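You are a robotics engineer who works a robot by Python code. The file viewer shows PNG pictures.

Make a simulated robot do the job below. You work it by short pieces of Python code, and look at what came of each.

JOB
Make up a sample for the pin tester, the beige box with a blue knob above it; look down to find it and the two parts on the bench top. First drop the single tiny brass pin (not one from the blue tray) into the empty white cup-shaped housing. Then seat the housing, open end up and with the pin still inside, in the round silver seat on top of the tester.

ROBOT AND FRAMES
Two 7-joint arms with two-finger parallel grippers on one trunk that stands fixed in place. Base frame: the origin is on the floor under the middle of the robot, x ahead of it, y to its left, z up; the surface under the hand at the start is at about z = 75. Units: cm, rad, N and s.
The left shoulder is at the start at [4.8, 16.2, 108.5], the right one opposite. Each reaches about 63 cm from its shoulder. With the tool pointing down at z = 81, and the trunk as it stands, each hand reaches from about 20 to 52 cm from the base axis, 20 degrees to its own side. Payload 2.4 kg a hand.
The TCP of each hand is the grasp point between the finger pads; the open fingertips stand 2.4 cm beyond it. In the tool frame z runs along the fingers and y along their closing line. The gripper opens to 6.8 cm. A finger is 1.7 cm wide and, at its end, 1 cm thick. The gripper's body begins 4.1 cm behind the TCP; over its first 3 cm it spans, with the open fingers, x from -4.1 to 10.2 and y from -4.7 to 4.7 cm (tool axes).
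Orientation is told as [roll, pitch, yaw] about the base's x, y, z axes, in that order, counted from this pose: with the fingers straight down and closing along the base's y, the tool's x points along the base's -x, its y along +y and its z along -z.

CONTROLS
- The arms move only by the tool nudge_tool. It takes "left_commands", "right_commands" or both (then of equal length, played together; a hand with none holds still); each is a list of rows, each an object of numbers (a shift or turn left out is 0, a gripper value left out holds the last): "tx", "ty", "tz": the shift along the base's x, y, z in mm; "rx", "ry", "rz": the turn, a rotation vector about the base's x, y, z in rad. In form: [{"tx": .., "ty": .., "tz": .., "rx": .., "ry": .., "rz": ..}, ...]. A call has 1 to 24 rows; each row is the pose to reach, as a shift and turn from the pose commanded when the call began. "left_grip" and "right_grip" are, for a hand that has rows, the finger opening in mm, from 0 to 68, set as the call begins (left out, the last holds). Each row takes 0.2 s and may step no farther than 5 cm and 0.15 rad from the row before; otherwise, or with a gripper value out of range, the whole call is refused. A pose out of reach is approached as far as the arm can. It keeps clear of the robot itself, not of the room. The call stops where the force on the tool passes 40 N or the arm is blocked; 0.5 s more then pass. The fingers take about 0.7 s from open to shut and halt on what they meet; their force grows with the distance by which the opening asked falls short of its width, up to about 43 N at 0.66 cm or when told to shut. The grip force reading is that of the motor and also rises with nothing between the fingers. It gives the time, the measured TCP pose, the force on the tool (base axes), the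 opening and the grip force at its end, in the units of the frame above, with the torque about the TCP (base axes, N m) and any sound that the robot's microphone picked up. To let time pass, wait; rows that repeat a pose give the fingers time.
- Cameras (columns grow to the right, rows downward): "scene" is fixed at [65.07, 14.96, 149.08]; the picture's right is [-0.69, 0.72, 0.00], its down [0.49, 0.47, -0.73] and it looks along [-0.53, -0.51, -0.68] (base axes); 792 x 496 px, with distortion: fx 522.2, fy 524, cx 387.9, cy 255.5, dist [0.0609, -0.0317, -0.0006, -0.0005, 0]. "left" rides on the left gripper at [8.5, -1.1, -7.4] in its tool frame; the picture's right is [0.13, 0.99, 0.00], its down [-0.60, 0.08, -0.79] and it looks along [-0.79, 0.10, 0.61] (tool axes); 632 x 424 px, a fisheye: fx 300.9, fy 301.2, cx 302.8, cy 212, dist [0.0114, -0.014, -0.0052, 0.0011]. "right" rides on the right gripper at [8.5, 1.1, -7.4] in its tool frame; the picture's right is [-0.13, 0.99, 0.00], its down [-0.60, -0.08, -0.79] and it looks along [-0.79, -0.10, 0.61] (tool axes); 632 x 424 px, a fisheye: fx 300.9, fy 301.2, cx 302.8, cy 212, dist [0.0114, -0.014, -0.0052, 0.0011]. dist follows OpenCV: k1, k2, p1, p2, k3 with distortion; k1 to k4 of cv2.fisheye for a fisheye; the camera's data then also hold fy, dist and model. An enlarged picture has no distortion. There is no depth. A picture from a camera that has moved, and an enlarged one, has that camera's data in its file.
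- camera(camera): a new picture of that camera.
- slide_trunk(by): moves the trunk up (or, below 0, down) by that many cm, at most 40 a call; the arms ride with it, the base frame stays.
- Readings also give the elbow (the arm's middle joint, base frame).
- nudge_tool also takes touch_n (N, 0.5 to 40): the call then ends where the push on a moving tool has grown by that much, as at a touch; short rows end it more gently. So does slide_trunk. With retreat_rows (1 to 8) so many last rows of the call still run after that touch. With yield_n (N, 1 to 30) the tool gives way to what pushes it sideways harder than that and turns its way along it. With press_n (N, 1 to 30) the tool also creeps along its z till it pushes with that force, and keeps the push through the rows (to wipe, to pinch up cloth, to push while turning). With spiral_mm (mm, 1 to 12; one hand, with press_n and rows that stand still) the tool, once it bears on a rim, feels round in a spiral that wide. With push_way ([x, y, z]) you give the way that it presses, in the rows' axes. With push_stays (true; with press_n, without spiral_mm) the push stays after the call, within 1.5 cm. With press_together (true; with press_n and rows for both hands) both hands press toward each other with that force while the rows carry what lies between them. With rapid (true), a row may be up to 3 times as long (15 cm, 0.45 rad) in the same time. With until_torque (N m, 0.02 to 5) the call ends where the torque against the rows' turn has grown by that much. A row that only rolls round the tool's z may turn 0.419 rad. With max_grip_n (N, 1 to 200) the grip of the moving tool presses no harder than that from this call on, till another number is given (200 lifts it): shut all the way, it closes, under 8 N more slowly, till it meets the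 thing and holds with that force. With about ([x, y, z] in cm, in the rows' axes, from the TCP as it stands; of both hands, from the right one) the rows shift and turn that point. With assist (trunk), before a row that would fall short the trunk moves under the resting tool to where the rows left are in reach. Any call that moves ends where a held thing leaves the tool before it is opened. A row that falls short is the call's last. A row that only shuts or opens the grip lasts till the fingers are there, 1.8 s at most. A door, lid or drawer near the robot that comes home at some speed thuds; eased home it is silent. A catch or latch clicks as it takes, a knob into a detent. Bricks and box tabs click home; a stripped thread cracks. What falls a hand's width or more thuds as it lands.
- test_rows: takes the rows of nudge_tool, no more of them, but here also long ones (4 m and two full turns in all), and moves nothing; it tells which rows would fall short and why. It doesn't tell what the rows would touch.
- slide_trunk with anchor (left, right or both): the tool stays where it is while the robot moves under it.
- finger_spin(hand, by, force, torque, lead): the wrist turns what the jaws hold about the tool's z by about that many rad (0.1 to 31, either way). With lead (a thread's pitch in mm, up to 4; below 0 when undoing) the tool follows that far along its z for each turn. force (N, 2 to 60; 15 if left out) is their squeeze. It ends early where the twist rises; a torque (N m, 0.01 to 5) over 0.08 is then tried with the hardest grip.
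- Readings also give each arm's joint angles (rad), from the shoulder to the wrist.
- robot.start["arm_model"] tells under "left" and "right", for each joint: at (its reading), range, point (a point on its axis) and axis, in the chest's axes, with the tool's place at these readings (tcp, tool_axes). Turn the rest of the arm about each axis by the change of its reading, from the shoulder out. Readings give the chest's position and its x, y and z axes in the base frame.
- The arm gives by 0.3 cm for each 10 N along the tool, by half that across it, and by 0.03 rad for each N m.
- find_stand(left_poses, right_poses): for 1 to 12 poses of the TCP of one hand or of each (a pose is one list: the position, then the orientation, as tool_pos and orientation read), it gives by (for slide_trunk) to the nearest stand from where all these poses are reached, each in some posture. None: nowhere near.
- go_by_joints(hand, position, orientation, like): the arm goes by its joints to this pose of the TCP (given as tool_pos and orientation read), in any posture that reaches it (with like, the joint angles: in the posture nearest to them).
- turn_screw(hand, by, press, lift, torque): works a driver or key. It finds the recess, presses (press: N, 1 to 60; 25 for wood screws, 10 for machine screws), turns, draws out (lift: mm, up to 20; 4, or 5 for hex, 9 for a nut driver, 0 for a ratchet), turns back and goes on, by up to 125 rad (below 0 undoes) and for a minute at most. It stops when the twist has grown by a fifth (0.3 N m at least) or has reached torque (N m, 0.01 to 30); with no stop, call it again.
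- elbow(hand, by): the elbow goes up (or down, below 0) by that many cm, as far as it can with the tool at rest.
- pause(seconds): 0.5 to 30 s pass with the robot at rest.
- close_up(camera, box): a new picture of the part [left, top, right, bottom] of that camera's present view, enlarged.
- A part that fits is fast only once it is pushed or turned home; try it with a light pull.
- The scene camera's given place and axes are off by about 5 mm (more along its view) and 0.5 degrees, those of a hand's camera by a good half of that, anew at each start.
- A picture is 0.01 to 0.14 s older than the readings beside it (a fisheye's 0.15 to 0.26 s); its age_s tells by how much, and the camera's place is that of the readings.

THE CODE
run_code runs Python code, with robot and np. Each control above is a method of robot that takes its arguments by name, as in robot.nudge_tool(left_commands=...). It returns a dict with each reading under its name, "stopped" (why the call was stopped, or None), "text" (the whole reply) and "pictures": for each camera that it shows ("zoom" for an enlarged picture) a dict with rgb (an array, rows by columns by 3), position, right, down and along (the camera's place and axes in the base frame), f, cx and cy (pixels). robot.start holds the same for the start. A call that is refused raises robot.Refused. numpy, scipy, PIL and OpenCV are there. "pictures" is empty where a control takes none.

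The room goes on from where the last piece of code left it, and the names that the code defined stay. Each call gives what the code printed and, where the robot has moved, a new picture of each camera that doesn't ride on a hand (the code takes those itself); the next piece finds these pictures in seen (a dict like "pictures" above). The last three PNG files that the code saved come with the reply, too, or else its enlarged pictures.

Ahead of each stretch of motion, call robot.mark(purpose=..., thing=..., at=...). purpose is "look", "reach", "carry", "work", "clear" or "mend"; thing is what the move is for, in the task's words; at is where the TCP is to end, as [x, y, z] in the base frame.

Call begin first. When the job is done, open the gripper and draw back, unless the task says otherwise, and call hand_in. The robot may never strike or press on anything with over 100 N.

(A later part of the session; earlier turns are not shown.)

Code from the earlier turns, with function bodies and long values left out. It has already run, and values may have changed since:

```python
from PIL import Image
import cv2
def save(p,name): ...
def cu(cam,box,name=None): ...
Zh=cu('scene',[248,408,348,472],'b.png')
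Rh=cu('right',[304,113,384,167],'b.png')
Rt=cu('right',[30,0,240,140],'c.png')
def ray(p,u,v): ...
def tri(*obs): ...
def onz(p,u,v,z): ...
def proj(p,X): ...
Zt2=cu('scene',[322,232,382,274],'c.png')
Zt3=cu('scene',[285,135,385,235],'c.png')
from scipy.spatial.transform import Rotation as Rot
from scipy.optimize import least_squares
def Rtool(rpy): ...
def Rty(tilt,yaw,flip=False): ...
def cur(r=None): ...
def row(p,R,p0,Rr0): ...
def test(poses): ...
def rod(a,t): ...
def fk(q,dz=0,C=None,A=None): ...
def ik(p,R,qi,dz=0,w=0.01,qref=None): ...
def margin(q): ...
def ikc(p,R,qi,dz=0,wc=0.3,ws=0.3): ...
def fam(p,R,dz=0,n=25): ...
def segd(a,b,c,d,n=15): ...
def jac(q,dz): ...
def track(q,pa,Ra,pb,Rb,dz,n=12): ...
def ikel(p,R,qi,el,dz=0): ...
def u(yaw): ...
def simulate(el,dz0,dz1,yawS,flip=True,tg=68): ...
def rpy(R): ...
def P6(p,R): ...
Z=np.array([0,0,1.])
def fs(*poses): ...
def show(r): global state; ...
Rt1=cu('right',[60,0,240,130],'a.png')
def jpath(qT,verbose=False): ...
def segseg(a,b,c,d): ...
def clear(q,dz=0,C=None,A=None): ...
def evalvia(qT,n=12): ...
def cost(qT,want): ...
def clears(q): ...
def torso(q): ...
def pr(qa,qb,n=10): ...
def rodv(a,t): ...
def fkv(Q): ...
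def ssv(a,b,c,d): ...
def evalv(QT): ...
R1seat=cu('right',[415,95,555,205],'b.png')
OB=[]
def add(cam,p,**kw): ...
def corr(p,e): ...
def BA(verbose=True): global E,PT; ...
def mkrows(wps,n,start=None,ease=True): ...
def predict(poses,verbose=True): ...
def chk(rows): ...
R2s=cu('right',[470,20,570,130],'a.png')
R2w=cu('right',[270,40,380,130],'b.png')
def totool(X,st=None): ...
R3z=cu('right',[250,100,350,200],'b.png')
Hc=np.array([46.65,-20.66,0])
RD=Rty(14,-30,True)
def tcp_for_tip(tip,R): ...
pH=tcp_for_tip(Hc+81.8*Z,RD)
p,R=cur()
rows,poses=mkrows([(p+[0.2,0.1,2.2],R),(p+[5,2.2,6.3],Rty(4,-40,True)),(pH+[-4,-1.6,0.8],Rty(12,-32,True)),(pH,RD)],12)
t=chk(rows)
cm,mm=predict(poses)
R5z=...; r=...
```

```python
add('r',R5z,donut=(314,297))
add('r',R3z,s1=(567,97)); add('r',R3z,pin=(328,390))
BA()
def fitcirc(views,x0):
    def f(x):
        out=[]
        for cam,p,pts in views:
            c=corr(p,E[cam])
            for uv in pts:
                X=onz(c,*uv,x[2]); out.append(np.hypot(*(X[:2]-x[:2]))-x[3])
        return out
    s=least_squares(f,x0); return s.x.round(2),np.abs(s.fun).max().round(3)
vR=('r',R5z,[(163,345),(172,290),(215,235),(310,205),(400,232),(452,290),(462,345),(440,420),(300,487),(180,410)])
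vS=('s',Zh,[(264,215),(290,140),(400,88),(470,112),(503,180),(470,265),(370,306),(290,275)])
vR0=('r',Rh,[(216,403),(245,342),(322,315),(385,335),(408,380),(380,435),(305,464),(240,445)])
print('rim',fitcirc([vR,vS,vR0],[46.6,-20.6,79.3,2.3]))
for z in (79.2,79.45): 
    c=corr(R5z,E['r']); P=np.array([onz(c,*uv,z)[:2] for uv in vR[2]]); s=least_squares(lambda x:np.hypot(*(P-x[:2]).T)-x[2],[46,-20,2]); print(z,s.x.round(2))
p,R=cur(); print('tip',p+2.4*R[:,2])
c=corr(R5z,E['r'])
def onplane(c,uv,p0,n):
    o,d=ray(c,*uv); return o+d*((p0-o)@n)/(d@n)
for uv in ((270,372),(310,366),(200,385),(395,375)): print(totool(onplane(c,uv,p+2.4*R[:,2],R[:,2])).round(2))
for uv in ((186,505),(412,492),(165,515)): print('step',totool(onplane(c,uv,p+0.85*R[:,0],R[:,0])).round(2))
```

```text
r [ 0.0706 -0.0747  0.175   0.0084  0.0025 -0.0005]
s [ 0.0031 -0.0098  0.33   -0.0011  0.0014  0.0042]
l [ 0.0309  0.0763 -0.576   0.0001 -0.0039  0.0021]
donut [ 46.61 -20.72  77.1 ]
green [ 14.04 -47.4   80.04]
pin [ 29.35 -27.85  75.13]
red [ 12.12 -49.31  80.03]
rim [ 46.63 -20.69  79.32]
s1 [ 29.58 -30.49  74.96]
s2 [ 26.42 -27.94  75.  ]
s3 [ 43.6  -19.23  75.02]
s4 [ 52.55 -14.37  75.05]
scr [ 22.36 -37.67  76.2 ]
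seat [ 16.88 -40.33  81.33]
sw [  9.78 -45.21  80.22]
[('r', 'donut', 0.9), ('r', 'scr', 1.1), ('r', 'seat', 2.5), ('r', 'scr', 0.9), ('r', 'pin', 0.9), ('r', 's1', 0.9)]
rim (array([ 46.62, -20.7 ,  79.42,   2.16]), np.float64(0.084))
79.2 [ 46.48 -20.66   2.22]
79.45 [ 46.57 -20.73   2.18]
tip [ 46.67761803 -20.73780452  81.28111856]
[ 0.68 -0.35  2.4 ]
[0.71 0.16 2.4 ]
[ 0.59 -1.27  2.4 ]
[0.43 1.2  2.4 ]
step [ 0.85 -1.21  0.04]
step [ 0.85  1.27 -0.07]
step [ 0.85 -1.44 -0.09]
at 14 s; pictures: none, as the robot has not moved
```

```python
rows=[dict(tz=z) for z in (-5,-12,-18,-21.5)]
r=robot.nudge_tool(right_commands=rows,touch_n=3.0); show(r); st6=r
p,R=cur(); tip=p+2.4*R[:,2]; print('tip',tip)
R6z=cu('right',[220,70,390,240],'a.png')
if r['stopped'] is None and np.hypot(tip[0]-46.64,tip[1]+20.72)<0.25 and tip[2]<79.45 and r['right_grip_width']>0.2:
    robot.mark(purpose='clear',thing='tiny brass pin',at=[float(x) for x in p])
    r=robot.nudge_tool(right_commands=[dict(tz=0)],right_grip=7); show(r); st7=r
    R7z=cu('right',[220,70,390,240],'b.png')
    Z7=cu('scene',[248,408,348,472],'c.png')
```

```text
stopped: None
t 15.4
right_tool_pos [46.19, -20.47, 81.64]
right_orientation [0.005, 0.244, 2.623]
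right_contact_force [-0.7, 0.7, -0.5]
right_ft_torque [-0.01, 0.01, -0.03]
right_grip_width 0.29
right_grasp_force 22.0
right_joint angles [0.775, 0.309, -0.522, 1.012, 0.374, -1.386, -2.36]
right_elbow [20.62, -22.02, 100.36]
chest position [2.44, -0.16, 116.82]
chest axes [[0.9971, 0.0001, -0.0767], [0.0, 1.0, 0.0012], [0.0767, -0.0012, 0.9971]]
["right joints allow a turn about the tool's z of: [6.109, -0.698]"]
tip [ 46.68761803 -20.76780452  79.31111856]
stopped: None
t 16.2
right_tool_pos [46.21, -20.42, 81.65]
right_orientation [0.005, 0.243, 2.623]
right_contact_force [-0.3, -0.2, 0.0]
right_ft_torque [-0.03, 0.0, -0.02]
right_grip_width 0.75
right_grasp_force 0.1
right_joint angles [0.778, 0.305, -0.524, 1.007, 0.374, -1.386, -2.36]
right_elbow [20.62, -22.02, 100.36]
chest position [2.43, -0.16, 116.82]
chest axes [[0.9971, 0.0001, -0.0767], [0.0, 1.0, 0.0012], [0.0767, -0.0012, 0.9971]]
["right joints allow a turn about the tool's z of: [6.109, -0.698]"]
at 16 s; pictures: scene, a.png, b.png, c.png
```

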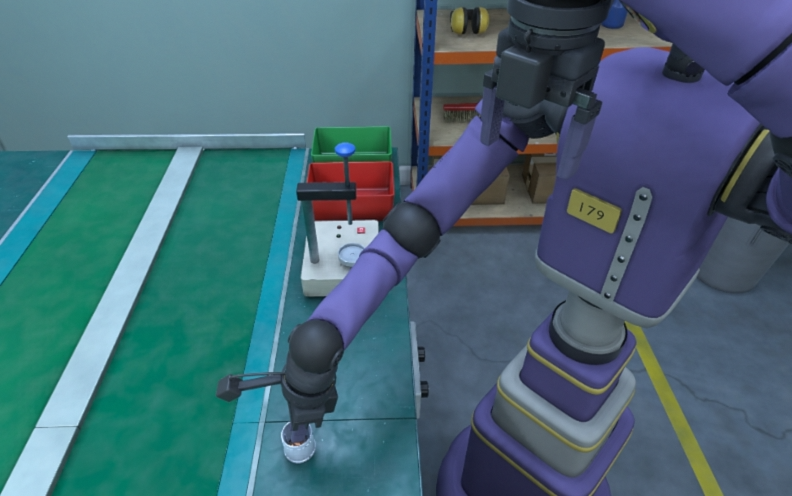

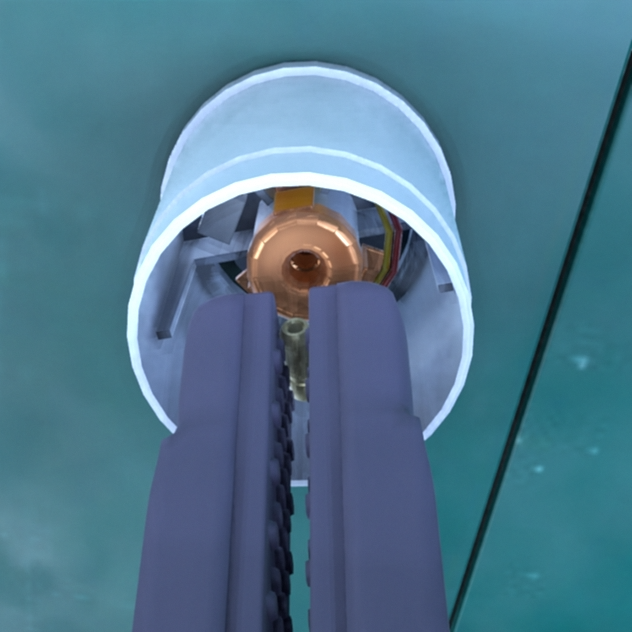

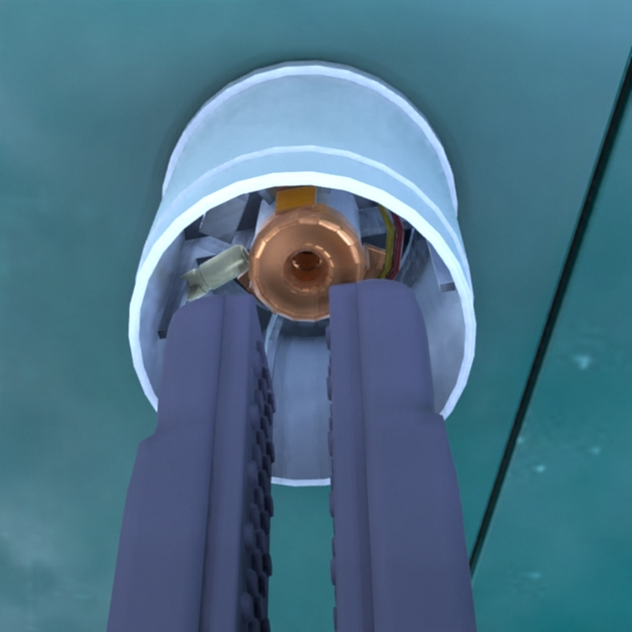

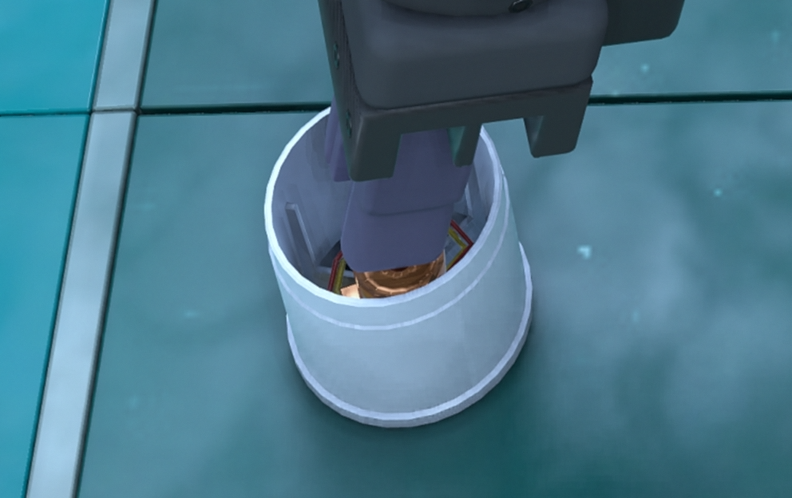

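```python
R7b=cu('right',[245,105,365,225],'a.png')
vo_s=('s',Zt2,[(226,250),(400,127),(571,240),(395,362),(270,175),(520,168),(270,325),(525,320)])
vo_r=('r',R1seat,[(304,322),(250,259),(158,468),(85,405),(107,328),(185,264),(262,415)])
print('seat outer',fitcirc([vo_s,vo_r],[16.9,-40.3,82,2.8]))
x,_=fitcirc([vo_s,vo_r],[16.9,-40.3,82,2.8])
cs=corr(Zt2,E['s']); cr=corr(R1seat,E['r'])
for uv in ((237,250),(560,242),(400,134),(395,351)): print('inner r',np.hypot(*(onz(cs,*uv,x[2])[:2]-x[:2])).round(2))
def drawc(p,cam,circs,name,sc=1):
    im=p['rgb'].copy(); c=corr(p,E[cam])
    for (cx,cy,cz,rr),col in circs:
        for a in np.linspace(0,2*np.pi,48):
            uv=proj(c,[cx+rr*np.cos(a),cy+rr*np.sin(a),cz]); cv2.circle(im,(int(round(uv[0])),int(round(uv[1]))),1,col,-1)
    Image.fromarray(im).save(name)
cir=[(tuple(x),(255,0,0)),((x[0],x[1],x[2]-0.8,x[3]-0.18),(0,255,0)),((x[0],x[1],x[2]-0.8,0.4),(0,255,0))]
drawc(Zt2,'s',cir,'b.png'); drawc(R1seat,'r',cir,'c.png')
# housing flange
print('flange',fitcirc([('s',Zh,[(287,330),(330,402),(395,420),(470,395),(525,330),(531,280)]),('r',R5z,[(188,235),(225,160),(315,121),(400,155),(445,235)])],[46.6,-20.7,75.5,2.3]))
print('plunger',tri((corr(R1seat,E['r']),445,515),(corr(Zt3,E['s']),471,440),(corr(Rt1,E['r']),452,232)))
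```

```text
seat outer (array([ 16.9 , -40.32,  81.87,   2.72]), np.float64(0.148))
inner r 2.56
inner r 2.57
inner r 2.6
inner r 2.5
flange (array([ 46.61, -20.73,  75.28,   2.3 ]), np.float64(0.036))
plunger (array([ 16.96, -40.25,  89.05]), [0.06, 0.04, 0.04])
at 16 s; pictures: a.png, b.png, c.png
```

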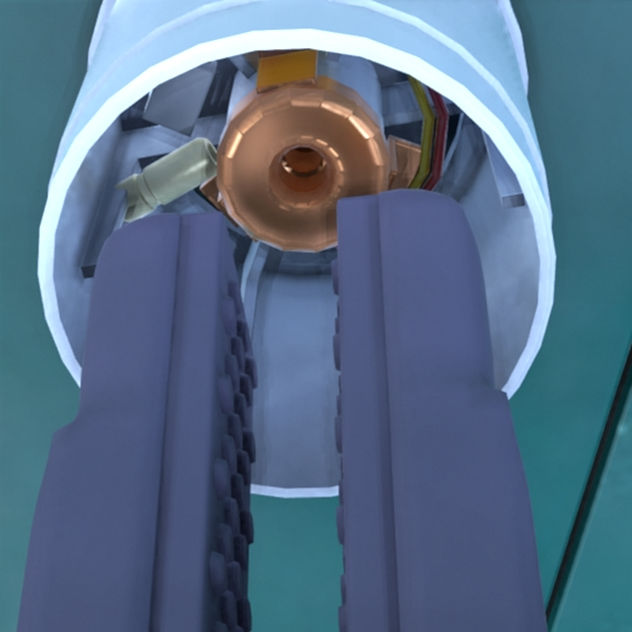

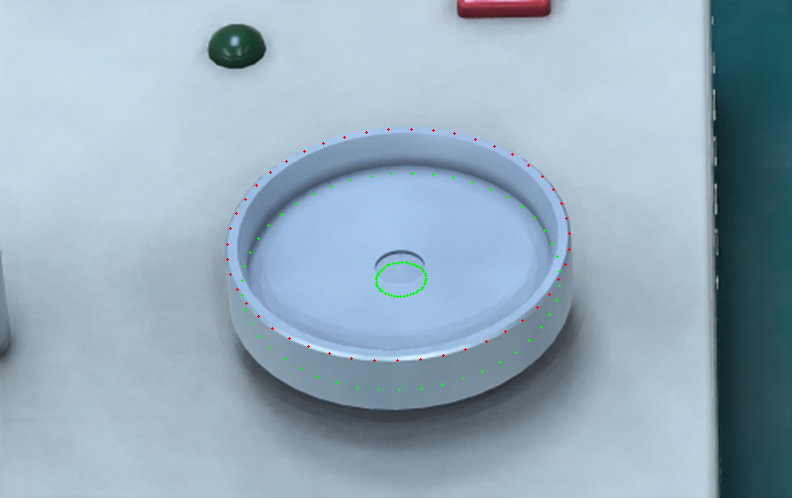

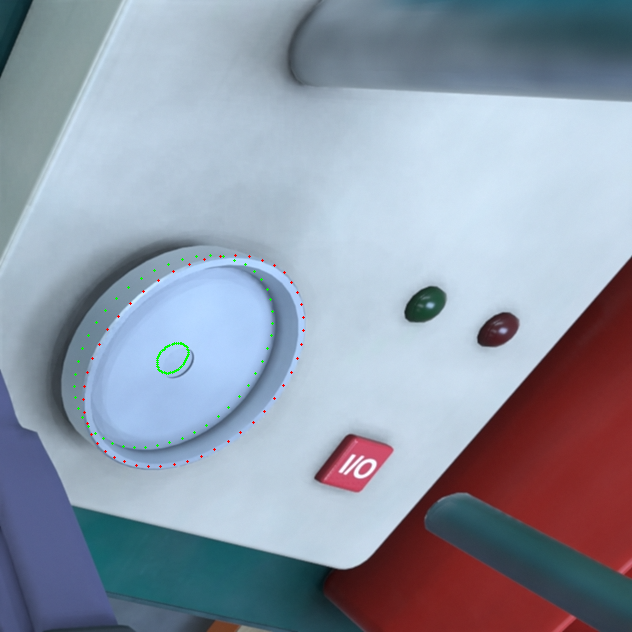

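```python
G3=cu('scene',[200,320,360,480]); im=G3['rgb'].copy(); c=corr(G3,E['s']); p,R=cur()
for pt,col in [((-4.1,-2,-4.1),(255,0,0)),((-4.1,2,-4.1),(255,0,0)),((-4.1,-2,-8),(255,0,0)),((8.5,1.1,-7.4),(255,255,0)),((11.1,1.2,-7.8),(0,255,0)),((9.3,1.2,-6.4),(0,255,0)),((11.1,0,-7.8),(0,255,0)),((9.3,0,-6.4),(0,255,0)),((9.5,0,-9.8),(0,255,0)),((0.85,-1.3,2.4),(0,255,255)),((-0.85,-1.3,2.4),(0,255,255))]:
    uv=proj(c,p+R@np.array(pt)); cv2.circle(im,tuple(int(round(x)) for x in uv),2,col,-1)
Image.fromarray(im).save('a.png')
cS=corr(Zt3,E['s']); cR=corr(Rt1,E['r'])
print('bar top corners',tri((cS,501,233),(cR,361,217)),tri((cS,502,272),(cR,383,209)),tri((cS,502,272),(cR,424,250)))
for uv in ((501,233),(502,272),(208,238),(203,278)): print(onz(cS,*uv,97.05).round(2))
print('hole',tri((cS,458,253),(cR,386,272)))
```

```text
bar top corners (array([ 15.15, -40.23,  97.13]), [0.08, 0.08]) (array([ 15.2 , -40.09,  95.53]), [0.03, 0.03]) (array([ 16.55, -38.5 ,  96.98]), [0.1, 0.1])
[ 15.07 -40.22  97.05]
[ 16.61 -38.56  97.05]
[ 22.13 -47.27  97.05]
[ 23.72 -45.59  97.05]
hole (array([ 16.94, -40.41,  97.12]), [0.05, 0.05])
at 16 s; pictures: a.png
```

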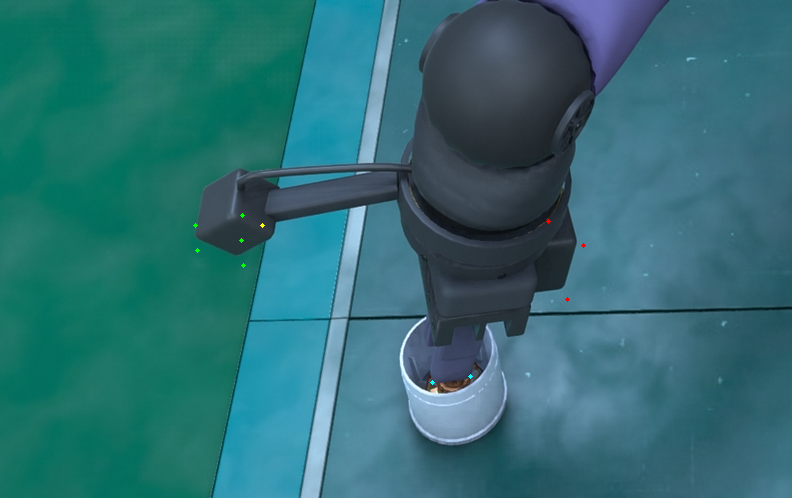

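```python
Hc=np.array([46.61,-20.72,0]); Sc=np.array([16.89,-40.33,0])
yawG=-28; RG=Rty(70,yawG,True); pG=Hc+78.55*Z-0.8*u(yawG)
p,R=cur()
R1_=Rty(30,-29,True); p1=tcp_for_tip(Hc+82.3*Z-0.6*u(-29),R1_)
rows1,poses1=mkrows([(p+[-0.1,0.05,1.4],Rty(16,-30,True)),(p1,R1_)],4)
t=chk(rows1)
R2_=Rty(50,-28,True)
W2=[(tcp_for_tip(Hc+81.8*Z-0.8*u(-28),R2_),R2_),(pG+[0,0,1.4]-0.7*u(yawG),Rty(66,yawG,True)),(pG,RG)]
rows2,poses2=mkrows(W2,9,start=(p1,R1_))
for pp,RR in poses1+poses2: print(pp.round(1),(pp+2.4*RR[:,2]).round(1),'box z %.1f'%(pp+RR@[-4.1,0,-4.1])[2])
cm,mm=predict(poses1+poses2)
# whole way on to the seat
yawS=-65; RS=Rty(70,yawS,True); pS=Sc-0.8*u(yawS)
Wall=[(p1,R1_),(pG,RG),(pG+8*Z,RG),(np.array([30,-28.5,86.5]),Rty(70,-45,True)),(pS-6*u(yawS)+86.5*Z,RS),(pS+86.5*Z,RS),(pS+84.7*Z,RS),(pS-7*u(yawS)+86*Z,RS)]
print(robot.test_rows(right_commands=[row(a,b,p,R) for a,b in Wall])['text'])
```

```text
max step mm 11.2 rad 0.102
every row is in reach
[ 46.1 -20.4  82.8] [ 46.7 -20.7  80.5] box z 85.6
[ 45.9 -20.3  83.6] [ 46.7 -20.7  81.3] box z 86.0
[ 45.5 -20.1  84.1] [ 46.4 -20.6  81.9] box z 86.0
[ 45.1 -19.9  84.2] [ 46.2 -20.5  82.1] box z 85.7
[ 44.9 -19.8  84.2] [ 46.  -20.4  82.2] box z 85.4
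[ 44.7 -19.7  84.1] [ 45.9 -20.4  82.1] box z 84.8
[ 44.5 -19.6  83.8] [ 45.9 -20.4  82. ] box z 84.1
[ 44.4 -19.6  83.4] [ 46.  -20.4  81.8] box z 83.1
[ 44.5 -19.6  82.7] [ 46.2 -20.5  81.3] box z 81.8
[ 44.8 -19.8  81.5] [ 46.6 -20.7  80.2] box z 80.0
[ 45.2 -20.   80.2] [ 47.1 -21.   79.2] box z 78.2
[ 45.6 -20.2  79.2] [ 47.5 -21.2  78.3] box z 77.0
[ 45.9 -20.3  78.6] [ 47.9 -21.4  77.7] box z 76.1
pred q [ 0.45  0.27 -0.78  1.02 -0.94 -0.91 -1.31] clr 8.9 m 0.57 elbow [ 14.2 -20.9  95.3]
every row is in reach
at 16 s; pictures: scene
```

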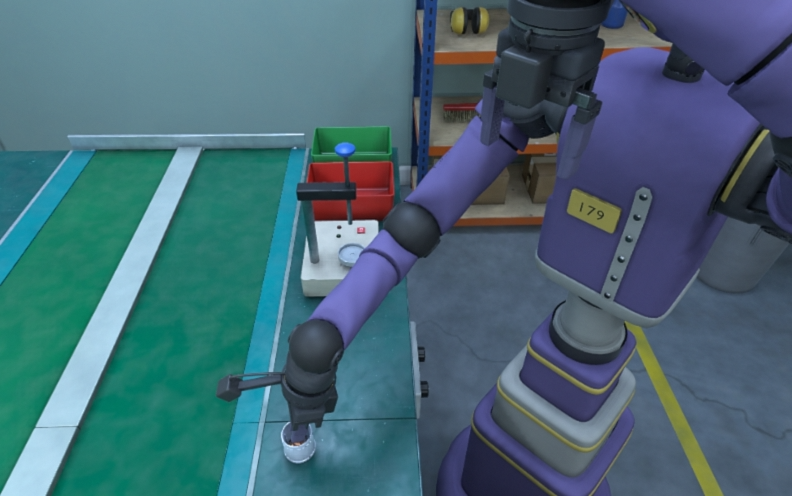

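```python
robot.mark(purpose='reach',thing='white cup-shaped housing',at=[float(x) for x in pG])
r=robot.nudge_tool(right_commands=rows1); state=r
p,R=cur(); print(p,(p+2.4*R[:,2]).round(2),r['stopped'])
if r['stopped'] is None and (p+2.4*R[:,2])[2]>81.3:
    rows2,poses2=mkrows(W2,10)
    r=robot.nudge_tool(right_commands=rows2,right_grip=64); show(r); st8=r
    R8=robot.camera(camera='right')['pictures']['right']; save(R8,'a.png')
    R8z=cu('right',[190,80,420,310],'b.png')
    Z8=cu('scene',[240,370,440,490],'c.png')
```

```text
[ 45.04 -19.85  84.21] [ 46.1  -20.43  82.14] None
stopped: None
t 19.8
right_tool_pos [45.82, -20.22, 78.59]
right_orientation [0.003, 1.222, 2.656]
right_contact_force [-0.4, -0.7, -0.4]
right_ft_torque [0.01, -0.01, -0.01]
right_grip_width 6.43
right_grasp_force 0.1
right_joint angles [0.442, 0.265, -0.766, 1.012, -0.958, -0.902, -1.312]
right_elbow [13.78, -20.77, 95.28]
chest position [2.24, -0.12, 116.67]
chest axes [[0.9971, 0.0001, -0.0763], [0.0, 1.0, 0.0009], [0.0763, -0.0009, 0.9971]]
["right joints allow a turn about the tool's z of: [4.363, -2.443]"]
at 20 s; pictures: scene, a.png, b.png, c.png
```

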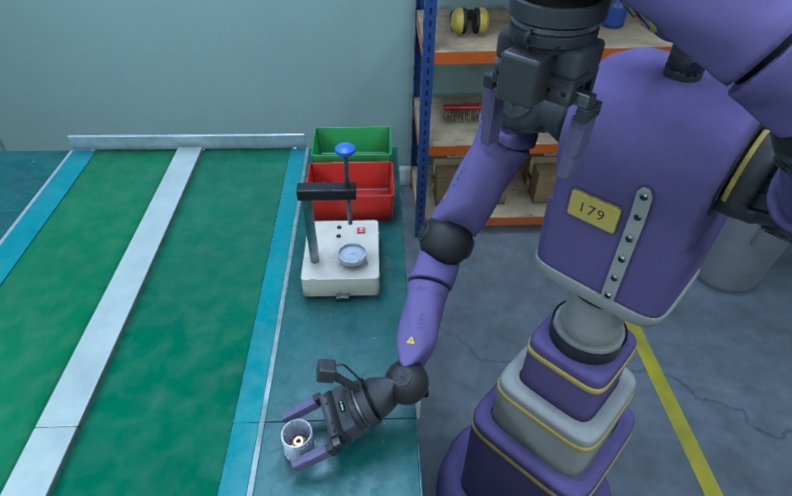

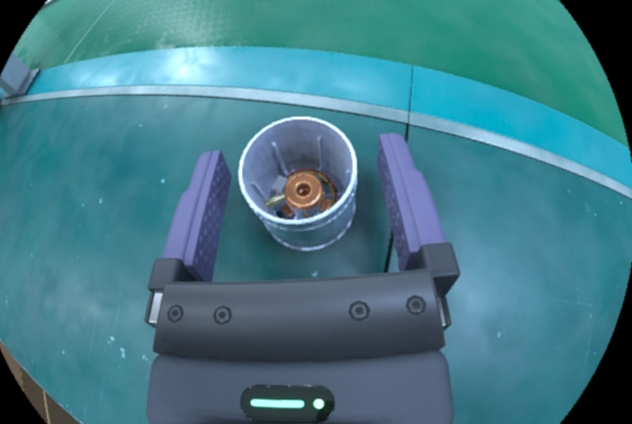

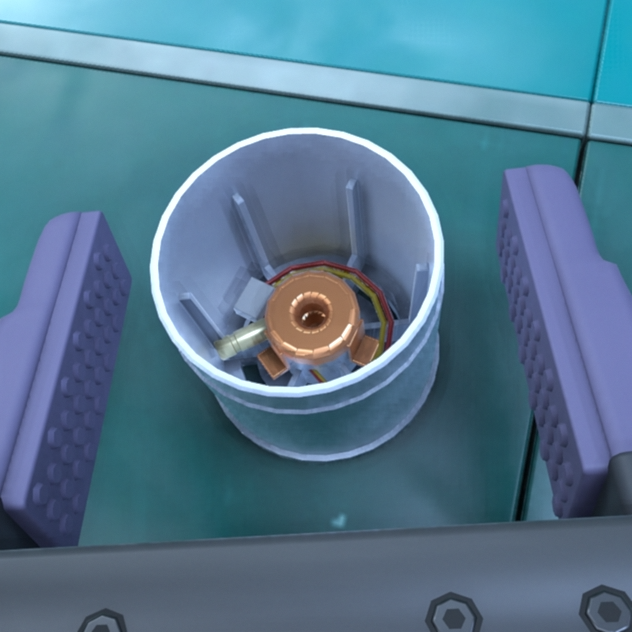

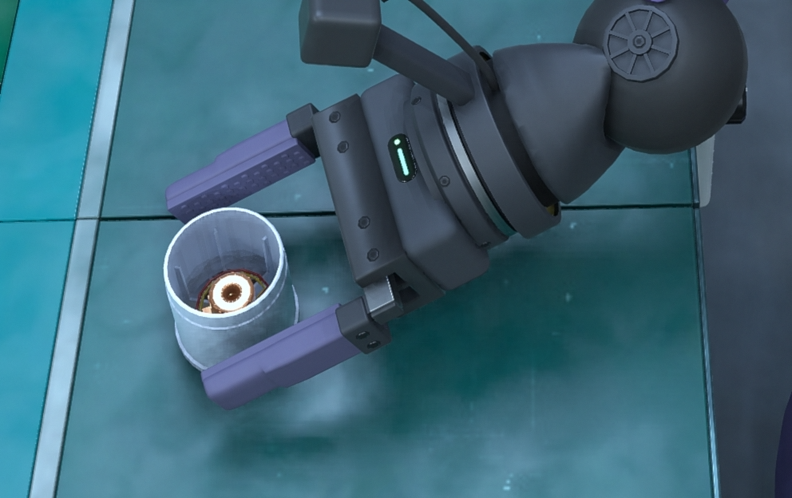

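```python
def rimfit(p,cam,pts,z,rfix=None):
    c=corr(p,E[cam]); P=np.array([onz(c,*uv,z)[:2] for uv in pts])
    s=least_squares(lambda x:np.hypot(*(P-x[:2]).T)-x[2],[*P.mean(0),2]); return s.x
pts8=[(150,270),(180,185),(300,128),(400,160),(445,255),(410,342),(295,397),(195,362)]
x=rimfit(R8z,'r',pts8,79.42); print(x.round(2),'tool',totool(np.r_[x[:2],78.3]).round(2))
off=totool(np.r_[x[:2],78.3])
if abs(off[1]+0.08)<0.3:
    r=robot.nudge_tool(right_commands=[dict(tz=0)],right_grip=0,max_grip_n=12); show(r); st9=r
    R9z=cu('right',[190,80,420,310],'b.png')
    Z9=cu('scene',[240,370,440,490],'c.png')
```

```text
[ 46.68 -20.66   2.16] tool [ 0.06 -0.01  1.01]
stopped: None
t 21.8
right_tool_pos [45.81, -20.34, 78.45]
right_orientation [0.0, 1.215, 2.653]
right_contact_force [0.2, -0.1, -0.3]
right_ft_torque [-0.04, -0.03, 0.0]
right_grip_width 4.39
right_grasp_force 11.6
right_joint angles [0.442, 0.269, -0.764, 1.014, -0.953, -0.899, -1.314]
right_elbow [13.99, -20.83, 95.63]
chest position [2.22, -0.13, 116.67]
chest axes [[0.9971, 0.0001, -0.0761], [0.0, 1.0, 0.001], [0.0761, -0.001, 0.9971]]
["right joints allow a turn about the tool's z of: [4.363, -2.443]"]
at 22 s; pictures: scene, b.png, c.png
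```

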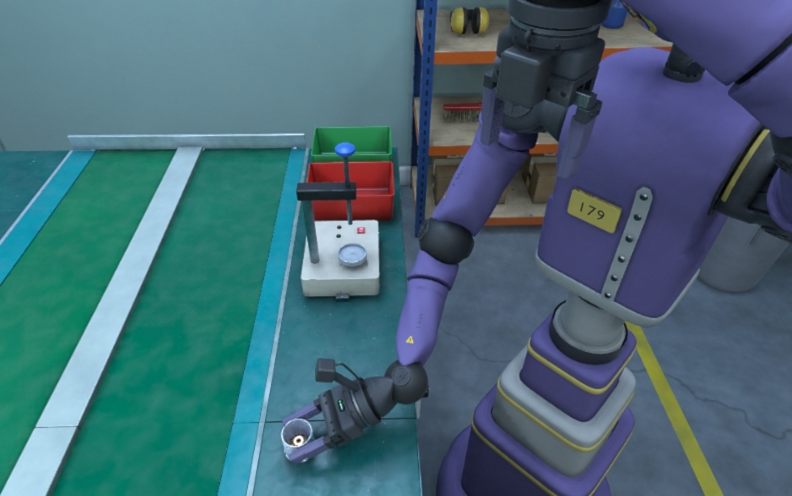

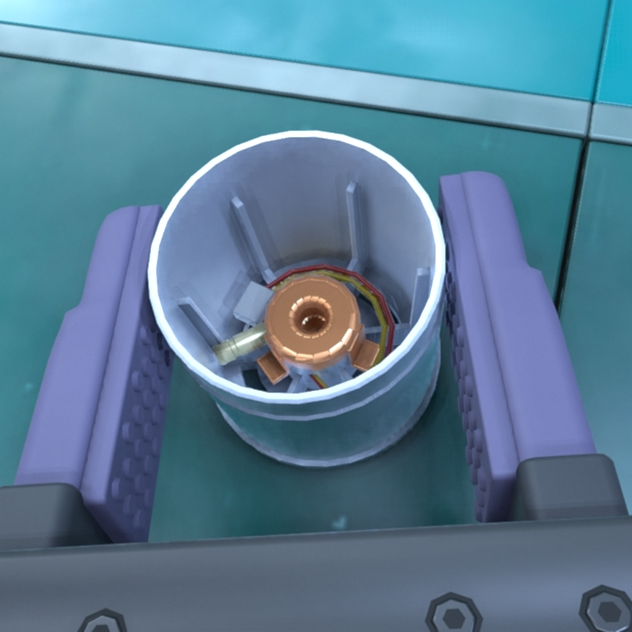

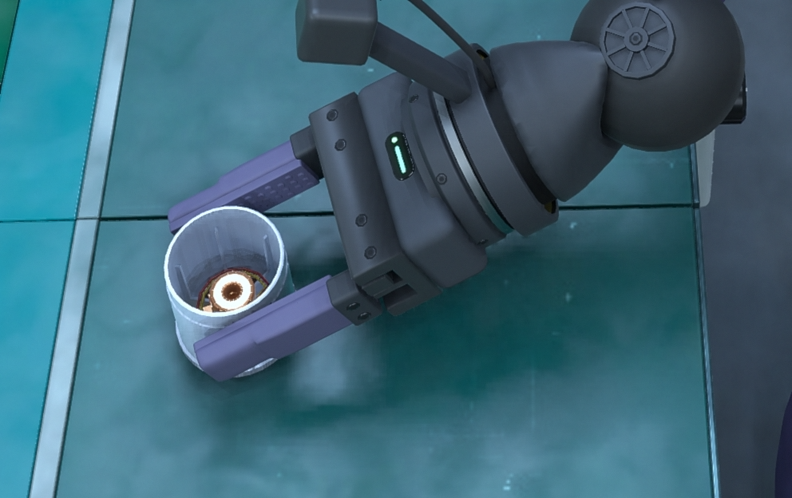

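```python
p,R=cur(); Rg=R.copy()
x=rimfit(R9z,'r',[(148,272),(180,186),(300,131),(400,163),(446,258),(410,346),(295,401),(195,366)],79.42); print(x.round(2))
bot_t=totool(np.r_[x[:2],75.12]); rim_t=totool(np.r_[x[:2],79.42]); print(bot_t,rim_t)
def Ryaw(y): return Rot.from_euler('z',y-yawG,degrees=True).as_matrix()@Rg
def tcp_for_bot(b,R): return np.array(b)-R@bot_t
RS=Ryaw(yawS)
W=[(p+[-0.3,-0.1,2.5],Rg),(tcp_for_bot([41,-23,81.8],Ryaw(-34)),Ryaw(-34)),(tcp_for_bot([28,-28.5,83.2],Ryaw(-50)),Ryaw(-50)),(tcp_for_bot([18.5,-32.8,83.2],Ryaw(-61)),Ryaw(-61)),(tcp_for_bot(Sc-4.5*u(yawS)+83.2*Z,RS),RS)]
rows,poses=mkrows(W,20)
for pp,RR in poses[1::2]: print(pp.round(1),(pp+RR@bot_t).round(1),(pp+RR@[9.3,1.2,-6.4]).round(1))
t=chk(rows); cm,mm=predict(poses)
if 'would fall short' not in t and cm>3.0:
    robot.mark(purpose='carry',thing='white cup-shaped housing with the pin',at=[float(v) for v in tcp_for_bot(Sc+81.25*Z,RS)])
    r=robot.nudge_tool(right_commands=rows); show(r); st10=r
    R10=robot.camera(camera='right')['pictures']['right']; save(R10,'a.png')
    R10z=cu('right',[190,40,420,270],'b.png')
    Z10=cu('scene',[290,160,450,300],'c.png')
```

```text
[ 46.78 -20.83   2.15]
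[-2.74309449 -0.02411618  2.17808424] [ 1.28759391 -0.02411618  0.68023545]
[ 45.5 -20.4  80.8] [ 46.5 -20.9  77.5] [ 42.5 -20.2  91.7]
[ 43.7 -21.1  83.3] [ 44.7 -21.6  80. ] [ 40.7 -20.7  94.2]
[ 40.  -22.5  85.2] [ 40.9 -23.1  81.8] [ 37.  -21.9  96.1]
[ 35.9 -24.1  85.9] [ 36.7 -24.8  82.6] [ 33.  -23.2  96.8]
[ 31.3 -26.   86.4] [ 32.  -26.7  83.1] [ 28.5 -24.9  97.3]
[ 26.7 -27.9  86.5] [ 27.4 -28.8  83.2] [ 24.  -26.6  97.5]
[ 22.3 -29.7  86.5] [ 22.9 -30.5  83.2] [ 19.8 -28.1  97.5]
[ 18.6 -31.4  86.5] [ 19.2 -32.4  83.2] [ 16.2 -29.6  97.5]
[ 16.1 -33.5  86.5] [ 16.6 -34.4  83.2] [ 13.8 -31.6  97.5]
[ 14.5 -35.3  86.5] [ 15.  -36.3  83.2] [ 12.3 -33.3  97.5]
max step mm 25.4 rad 0.049
every row is in reach
pred q [-0.79  0.82 -0.28  2.24 -0.86 -1.67 -1.09] clr 6.2 m 0.27 elbow [ -7.3 -33.2 103.7]
stopped: None
t 26.8
right_tool_pos [14.55, -35.27, 86.58]
right_orientation [0.011, 1.22, 2.021]
right_contact_force [0.0, 0.6, -0.7]
right_ft_torque [-0.02, -0.02, 0.0]
right_grip_width 4.36
right_grasp_force 10.8
right_joint angles [-0.778, 0.799, -0.283, 2.229, -0.878, -1.662, -1.103]
right_elbow [-7.1, -33.07, 103.58]
chest position [2.12, -0.28, 116.83]
chest axes [[0.9972, 0.0001, -0.0743], [0.0, 1.0, 0.0019], [0.0743, -0.0019, 0.9972]]
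["right joints allow a turn about the tool's z of: [4.538, -2.269]"]
at 27 s; pictures: scene, a.png, b.png, c.png
```

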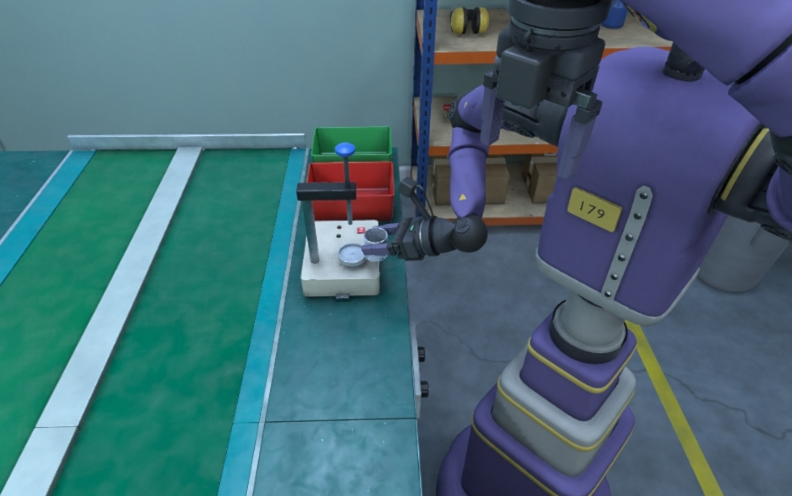

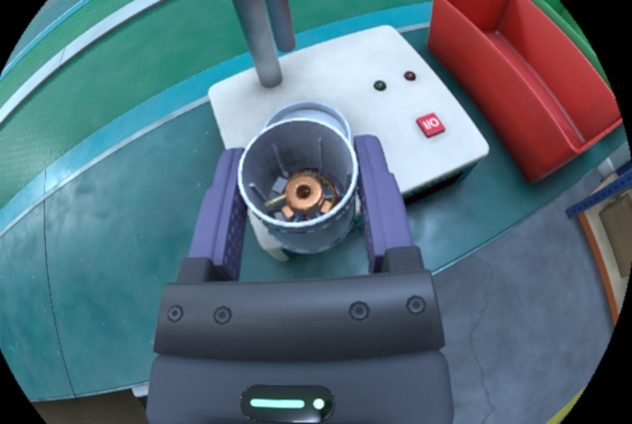

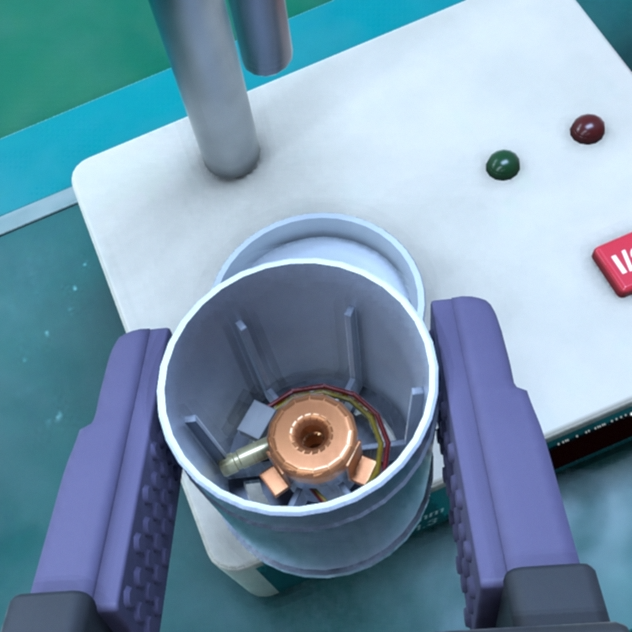

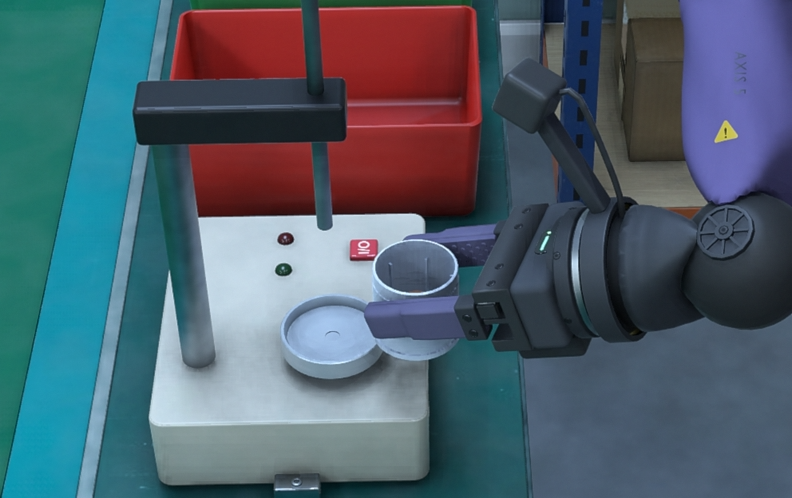

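```python
add('r',R10z,green=(503,164),red=(588,128))
OB[:]=[o for o in OB if not (o[2]=='seat' and (o[1] is Rt or o[1] is Rt1))]
BA()
Z10b=cu('scene',[325,215,405,275],'a.png')
R10b=cu('right',[250,85,370,165],'b.png')
p,R=cur(); print('bot',(p+R@bot_t).round(2),'rim',(p+R@rim_t).round(2))
zr=(p+R@rim_t)[2]
print('rim by hand cam',rimfit(R10z,'r',[(158,392),(190,311),(302,258),(400,292),(439,385),(405,466),(298,517),(200,483)],zr).round(2))
for z in (81.7,81.9,82.1): print(z,'seat by hand cam',rimfit(R10z,'r',[(215,285),(245,241),(322,213),(390,234),(419,275),(425,310)],z).round(2))
print('seat fit',fitcirc([vo_s,vo_r,('r',R10z,[(215,285),(245,241),(322,213),(390,234),(419,275),(425,310)])],[16.9,-40.3,82,2.8]))
```

```text
r [ 0.0359 -0.0178  0.1516  0.0089  0.0058 -0.0033]
s [ 0.044  -0.0181  0.2981 -0.0004  0.0005  0.0007]
l [ 0.0434  0.0874 -0.6179  0.0006 -0.0026  0.0012]
donut [ 46.58 -20.69  77.11]
green [ 14.17 -47.35  80.23]
pin [ 29.33 -27.83  75.18]
red [ 12.27 -49.27  80.21]
rim [ 46.59 -20.61  79.39]
s1 [ 29.58 -30.47  75.  ]
s2 [ 26.39 -27.94  75.11]
s3 [ 43.55 -19.16  75.1 ]
s4 [ 52.4  -14.28  75.23]
scr [ 22.39 -37.68  76.26]
seat [ 17.05 -40.23  81.61]
sw [  9.87 -45.23  80.35]
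[('r', 'donut', 1.7), ('r', 'red', 0.9), ('r', 'green', 0.9), ('r', 'pin', 0.9), ('r', 's1', 0.9), ('r', 'pin', 0.8)]
bot [ 15.03 -36.26  83.26] rim [ 15.04 -36.24  87.56]
rim by hand cam [ 14.94 -36.03   2.15]
81.7 seat by hand cam [ 17.13 -40.54   2.74]
81.9 seat by hand cam [ 17.06 -40.43   2.71]
82.1 seat by hand cam [ 17.   -40.32   2.67]
seat fit (array([ 17.  , -40.28,  82.04,   2.72]), np.float64(0.143))
at 27 s; pictures: a.png, b.png
```

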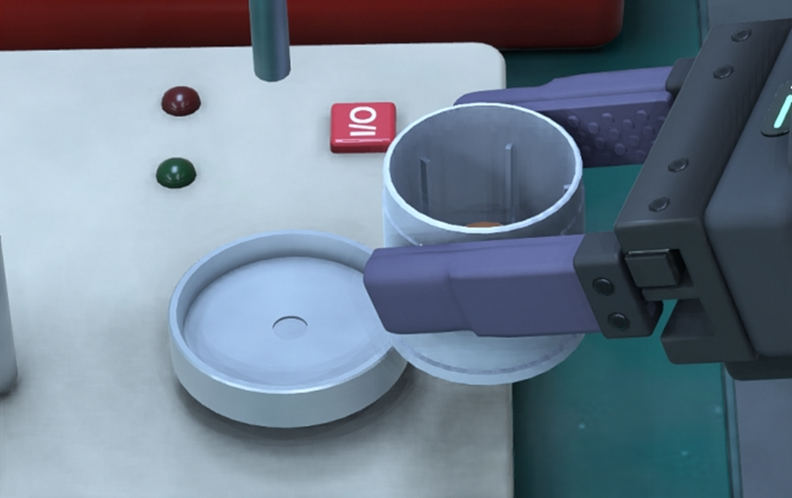

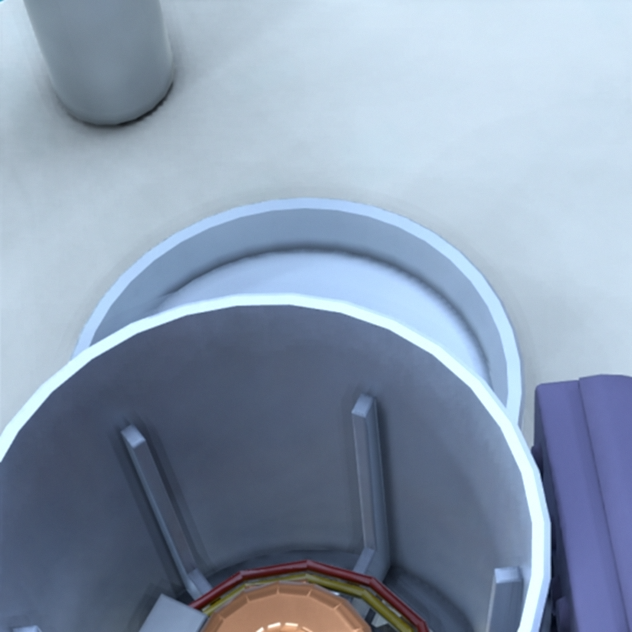

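```python
hv=[('r',R10z,[(158,392),(190,311),(302,258),(400,292),(439,385),(405,466),(298,517),(200,483)]),('s',Z10b,[(383,168),(483,102),(583,168),(483,234),(412,121),(553,121),(412,215),(554,215)])]
sv=[('r',R10b,[(75,348),(130,266),(210,218),(310,198),(420,224),(490,285),(523,375)]),('s',Z10b,[(169,312),(290,229),(287,392),(203,254),(203,369),(360,243),(360,377)])]
h,eh=fitcirc(hv,[15,-36.2,87.5,2.16]); s_,es=fitcirc(sv,[17,-40.3,82,2.72]); print(h,eh,s_,es,'offset',(s_-h).round(2))
print('scene only, at given heights',rimfit(Z10b,'s',hv[1][2],h[2]).round(2),rimfit(Z10b,'s',sv[1][2],s_[2]).round(2))
print('hand only',rimfit(R10z,'r',hv[0][2],h[2]).round(2),rimfit(R10b,'r',sv[0][2],s_[2]).round(2))
print('plunger',tri((corr(Z10b,E['s']),272,73),(corr(R10z,E['r']),266,55)))
cir=[(tuple(h),(255,0,0)),((h[0],h[1],h[2]-4.3,2.3),(0,255,0)),(tuple(s_),(255,0,0))]
drawc(Z10b,'s',cir,'a.png'); drawc(R10z,'r',cir,'b.png')
```

```text
[ 14.93 -36.02  87.57   2.16] 0.042 [ 16.99 -40.26  82.09   2.74] 0.068 offset [ 2.06 -4.24 -5.48  0.58]
scene only, at given heights [ 14.92 -36.02   2.17] [ 16.99 -40.26   2.74]
hand only [ 14.93 -36.02   2.15] [ 17.   -40.29   2.71]
plunger (array([ 17.04, -40.3 ,  89.03]), [0.01, 0.01])
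at 27 s; pictures: a.png, b.png
```

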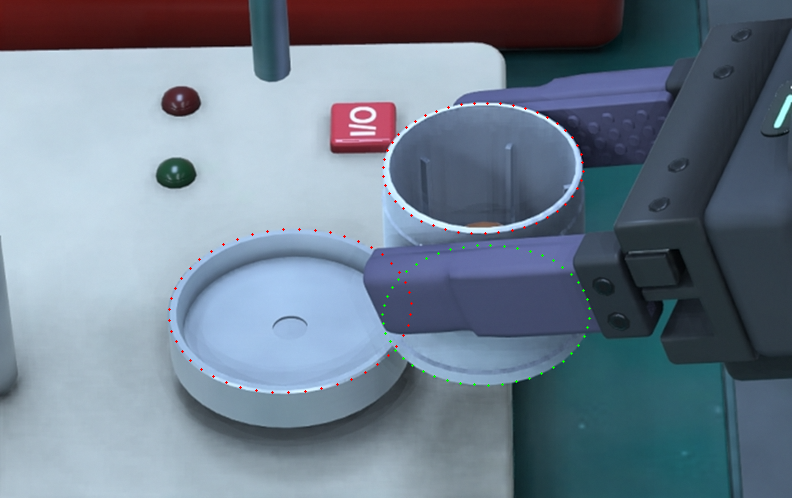

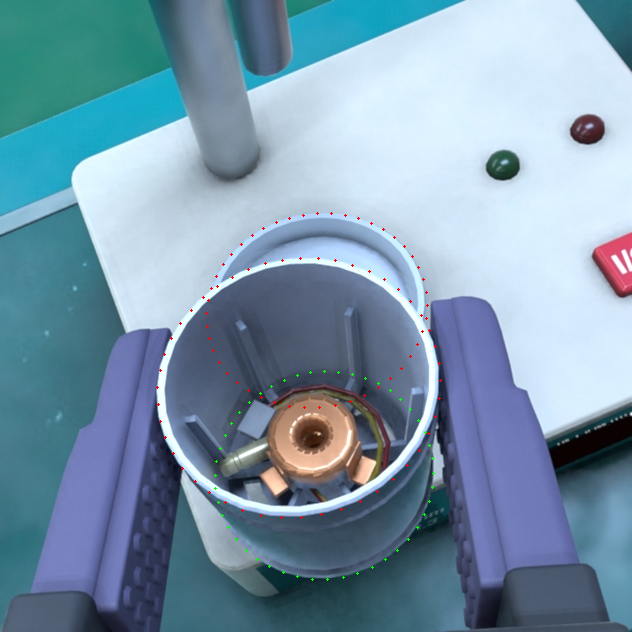

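```python
p,R=cur(); d=np.array([2.06,-4.24,-0.7])
rows=[dict(tx=float(d[0]*10*s),ty=float(d[1]*10*s),tz=float(d[2]*10*sz)) for s,sz in ((0.12,0.03),(0.35,0.15),(0.62,0.35),(0.84,0.6),(0.96,0.85),(1,1))]
r=robot.nudge_tool(right_commands=rows); show(r); st11=r
print('moved',(cur()[0]-p).round(2))
Z11=cu('scene',[325,215,405,275],'a.png')
R11z=cu('right',[190,80,420,310],'b.png')
Z11w=cu('scene',[290,160,450,300],'c.png')
```

```text
stopped: None
t 28.3
right_tool_pos [16.62, -39.56, 85.79]
right_orientation [0.011, 1.22, 2.021]
right_contact_force [1.1, 0.3, 0.0]
right_ft_torque [-0.04, -0.01, 0.03]
right_grip_width 4.36
right_grasp_force 11.6
right_joint angles [-0.766, 0.881, -0.164, 2.115, -0.737, -1.532, -1.054]
right_elbow [-6.11, -34.05, 104.23]
chest position [2.13, -0.3, 116.83]
chest axes [[0.9972, 0.0002, -0.0745], [0.0, 1.0, 0.0021], [0.0745, -0.0021, 0.9972]]
["right joints allow a turn about the tool's z of: [3.84, -2.269]"]
moved [ 2.07 -4.29 -0.79]
at 28 s; pictures: scene, a.png, b.png, c.png
```

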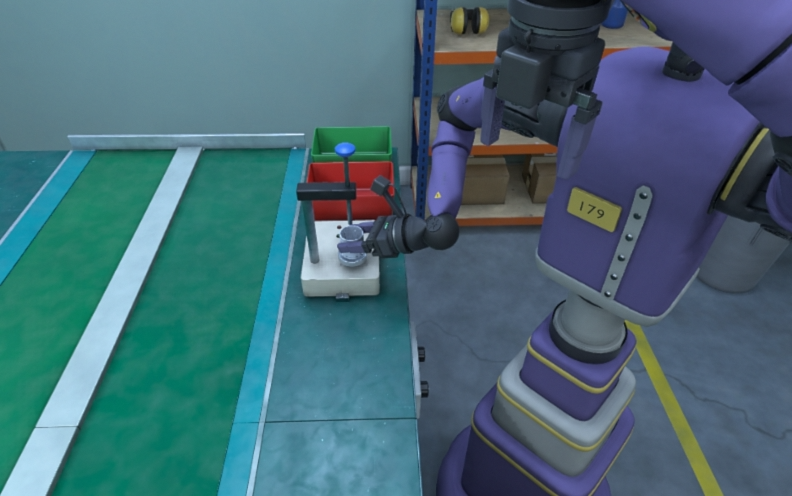

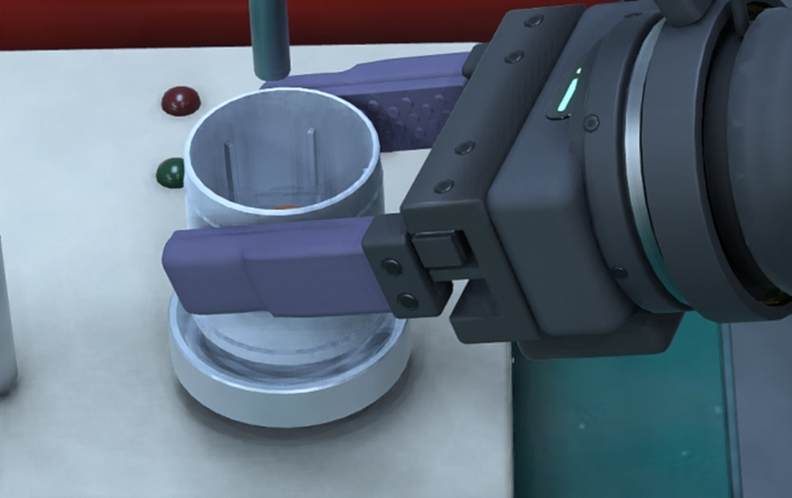

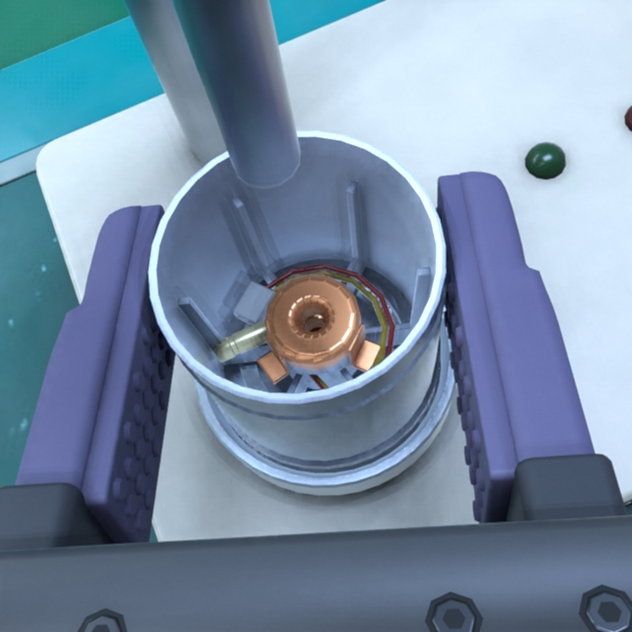

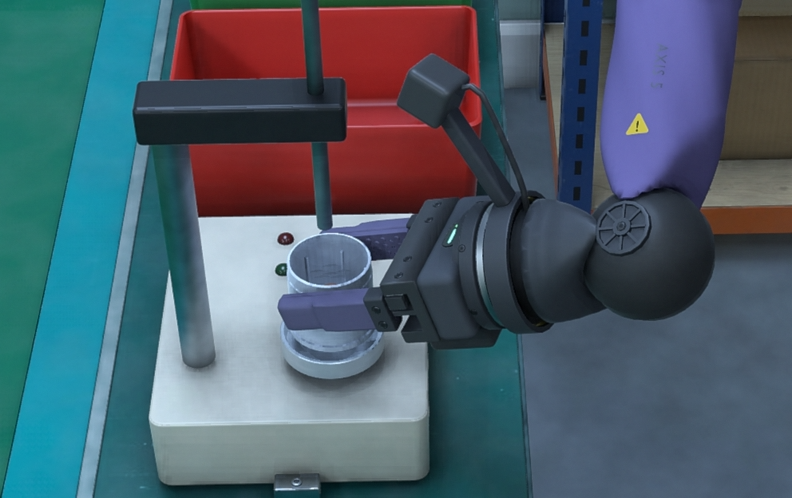

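```python
p,R=cur(); zr=h[2]-0.79
hv2=[('r',R11z,[(148,272),(180,186),(300,131),(400,163),(446,258),(410,346),(295,401),(195,366)]),('s',Z11,[(184,152),(283,87),(381,152),(283,217),(213,106),(352,106),(213,198),(353,198)])]
h2,e=fitcirc(hv2,[17,-40.3,86.8,2.16]); print(h2,e,'seat',s_)
print('seat by hand cam',rimfit(R11z,'r',[(197,392),(215,440),(265,475),(328,487),(390,468),(435,425),(455,372)],s_[2]).round(2))
cir=[(tuple(h2),(255,0,0)),((h2[0],h2[1],h2[2]-4.3,2.3),(0,255,0)),(tuple(s_),(255,0,0))]
drawc(Z11,'s',cir,'a.png'); drawc(R11z,'r',cir,'b.png')
```

```text
[ 16.99 -40.23  86.81   2.15] 0.125 seat [ 16.99 -40.26  82.09   2.74]
seat by hand cam [ 17.09 -40.34   2.69]
at 28 s; pictures: a.png, b.png
```

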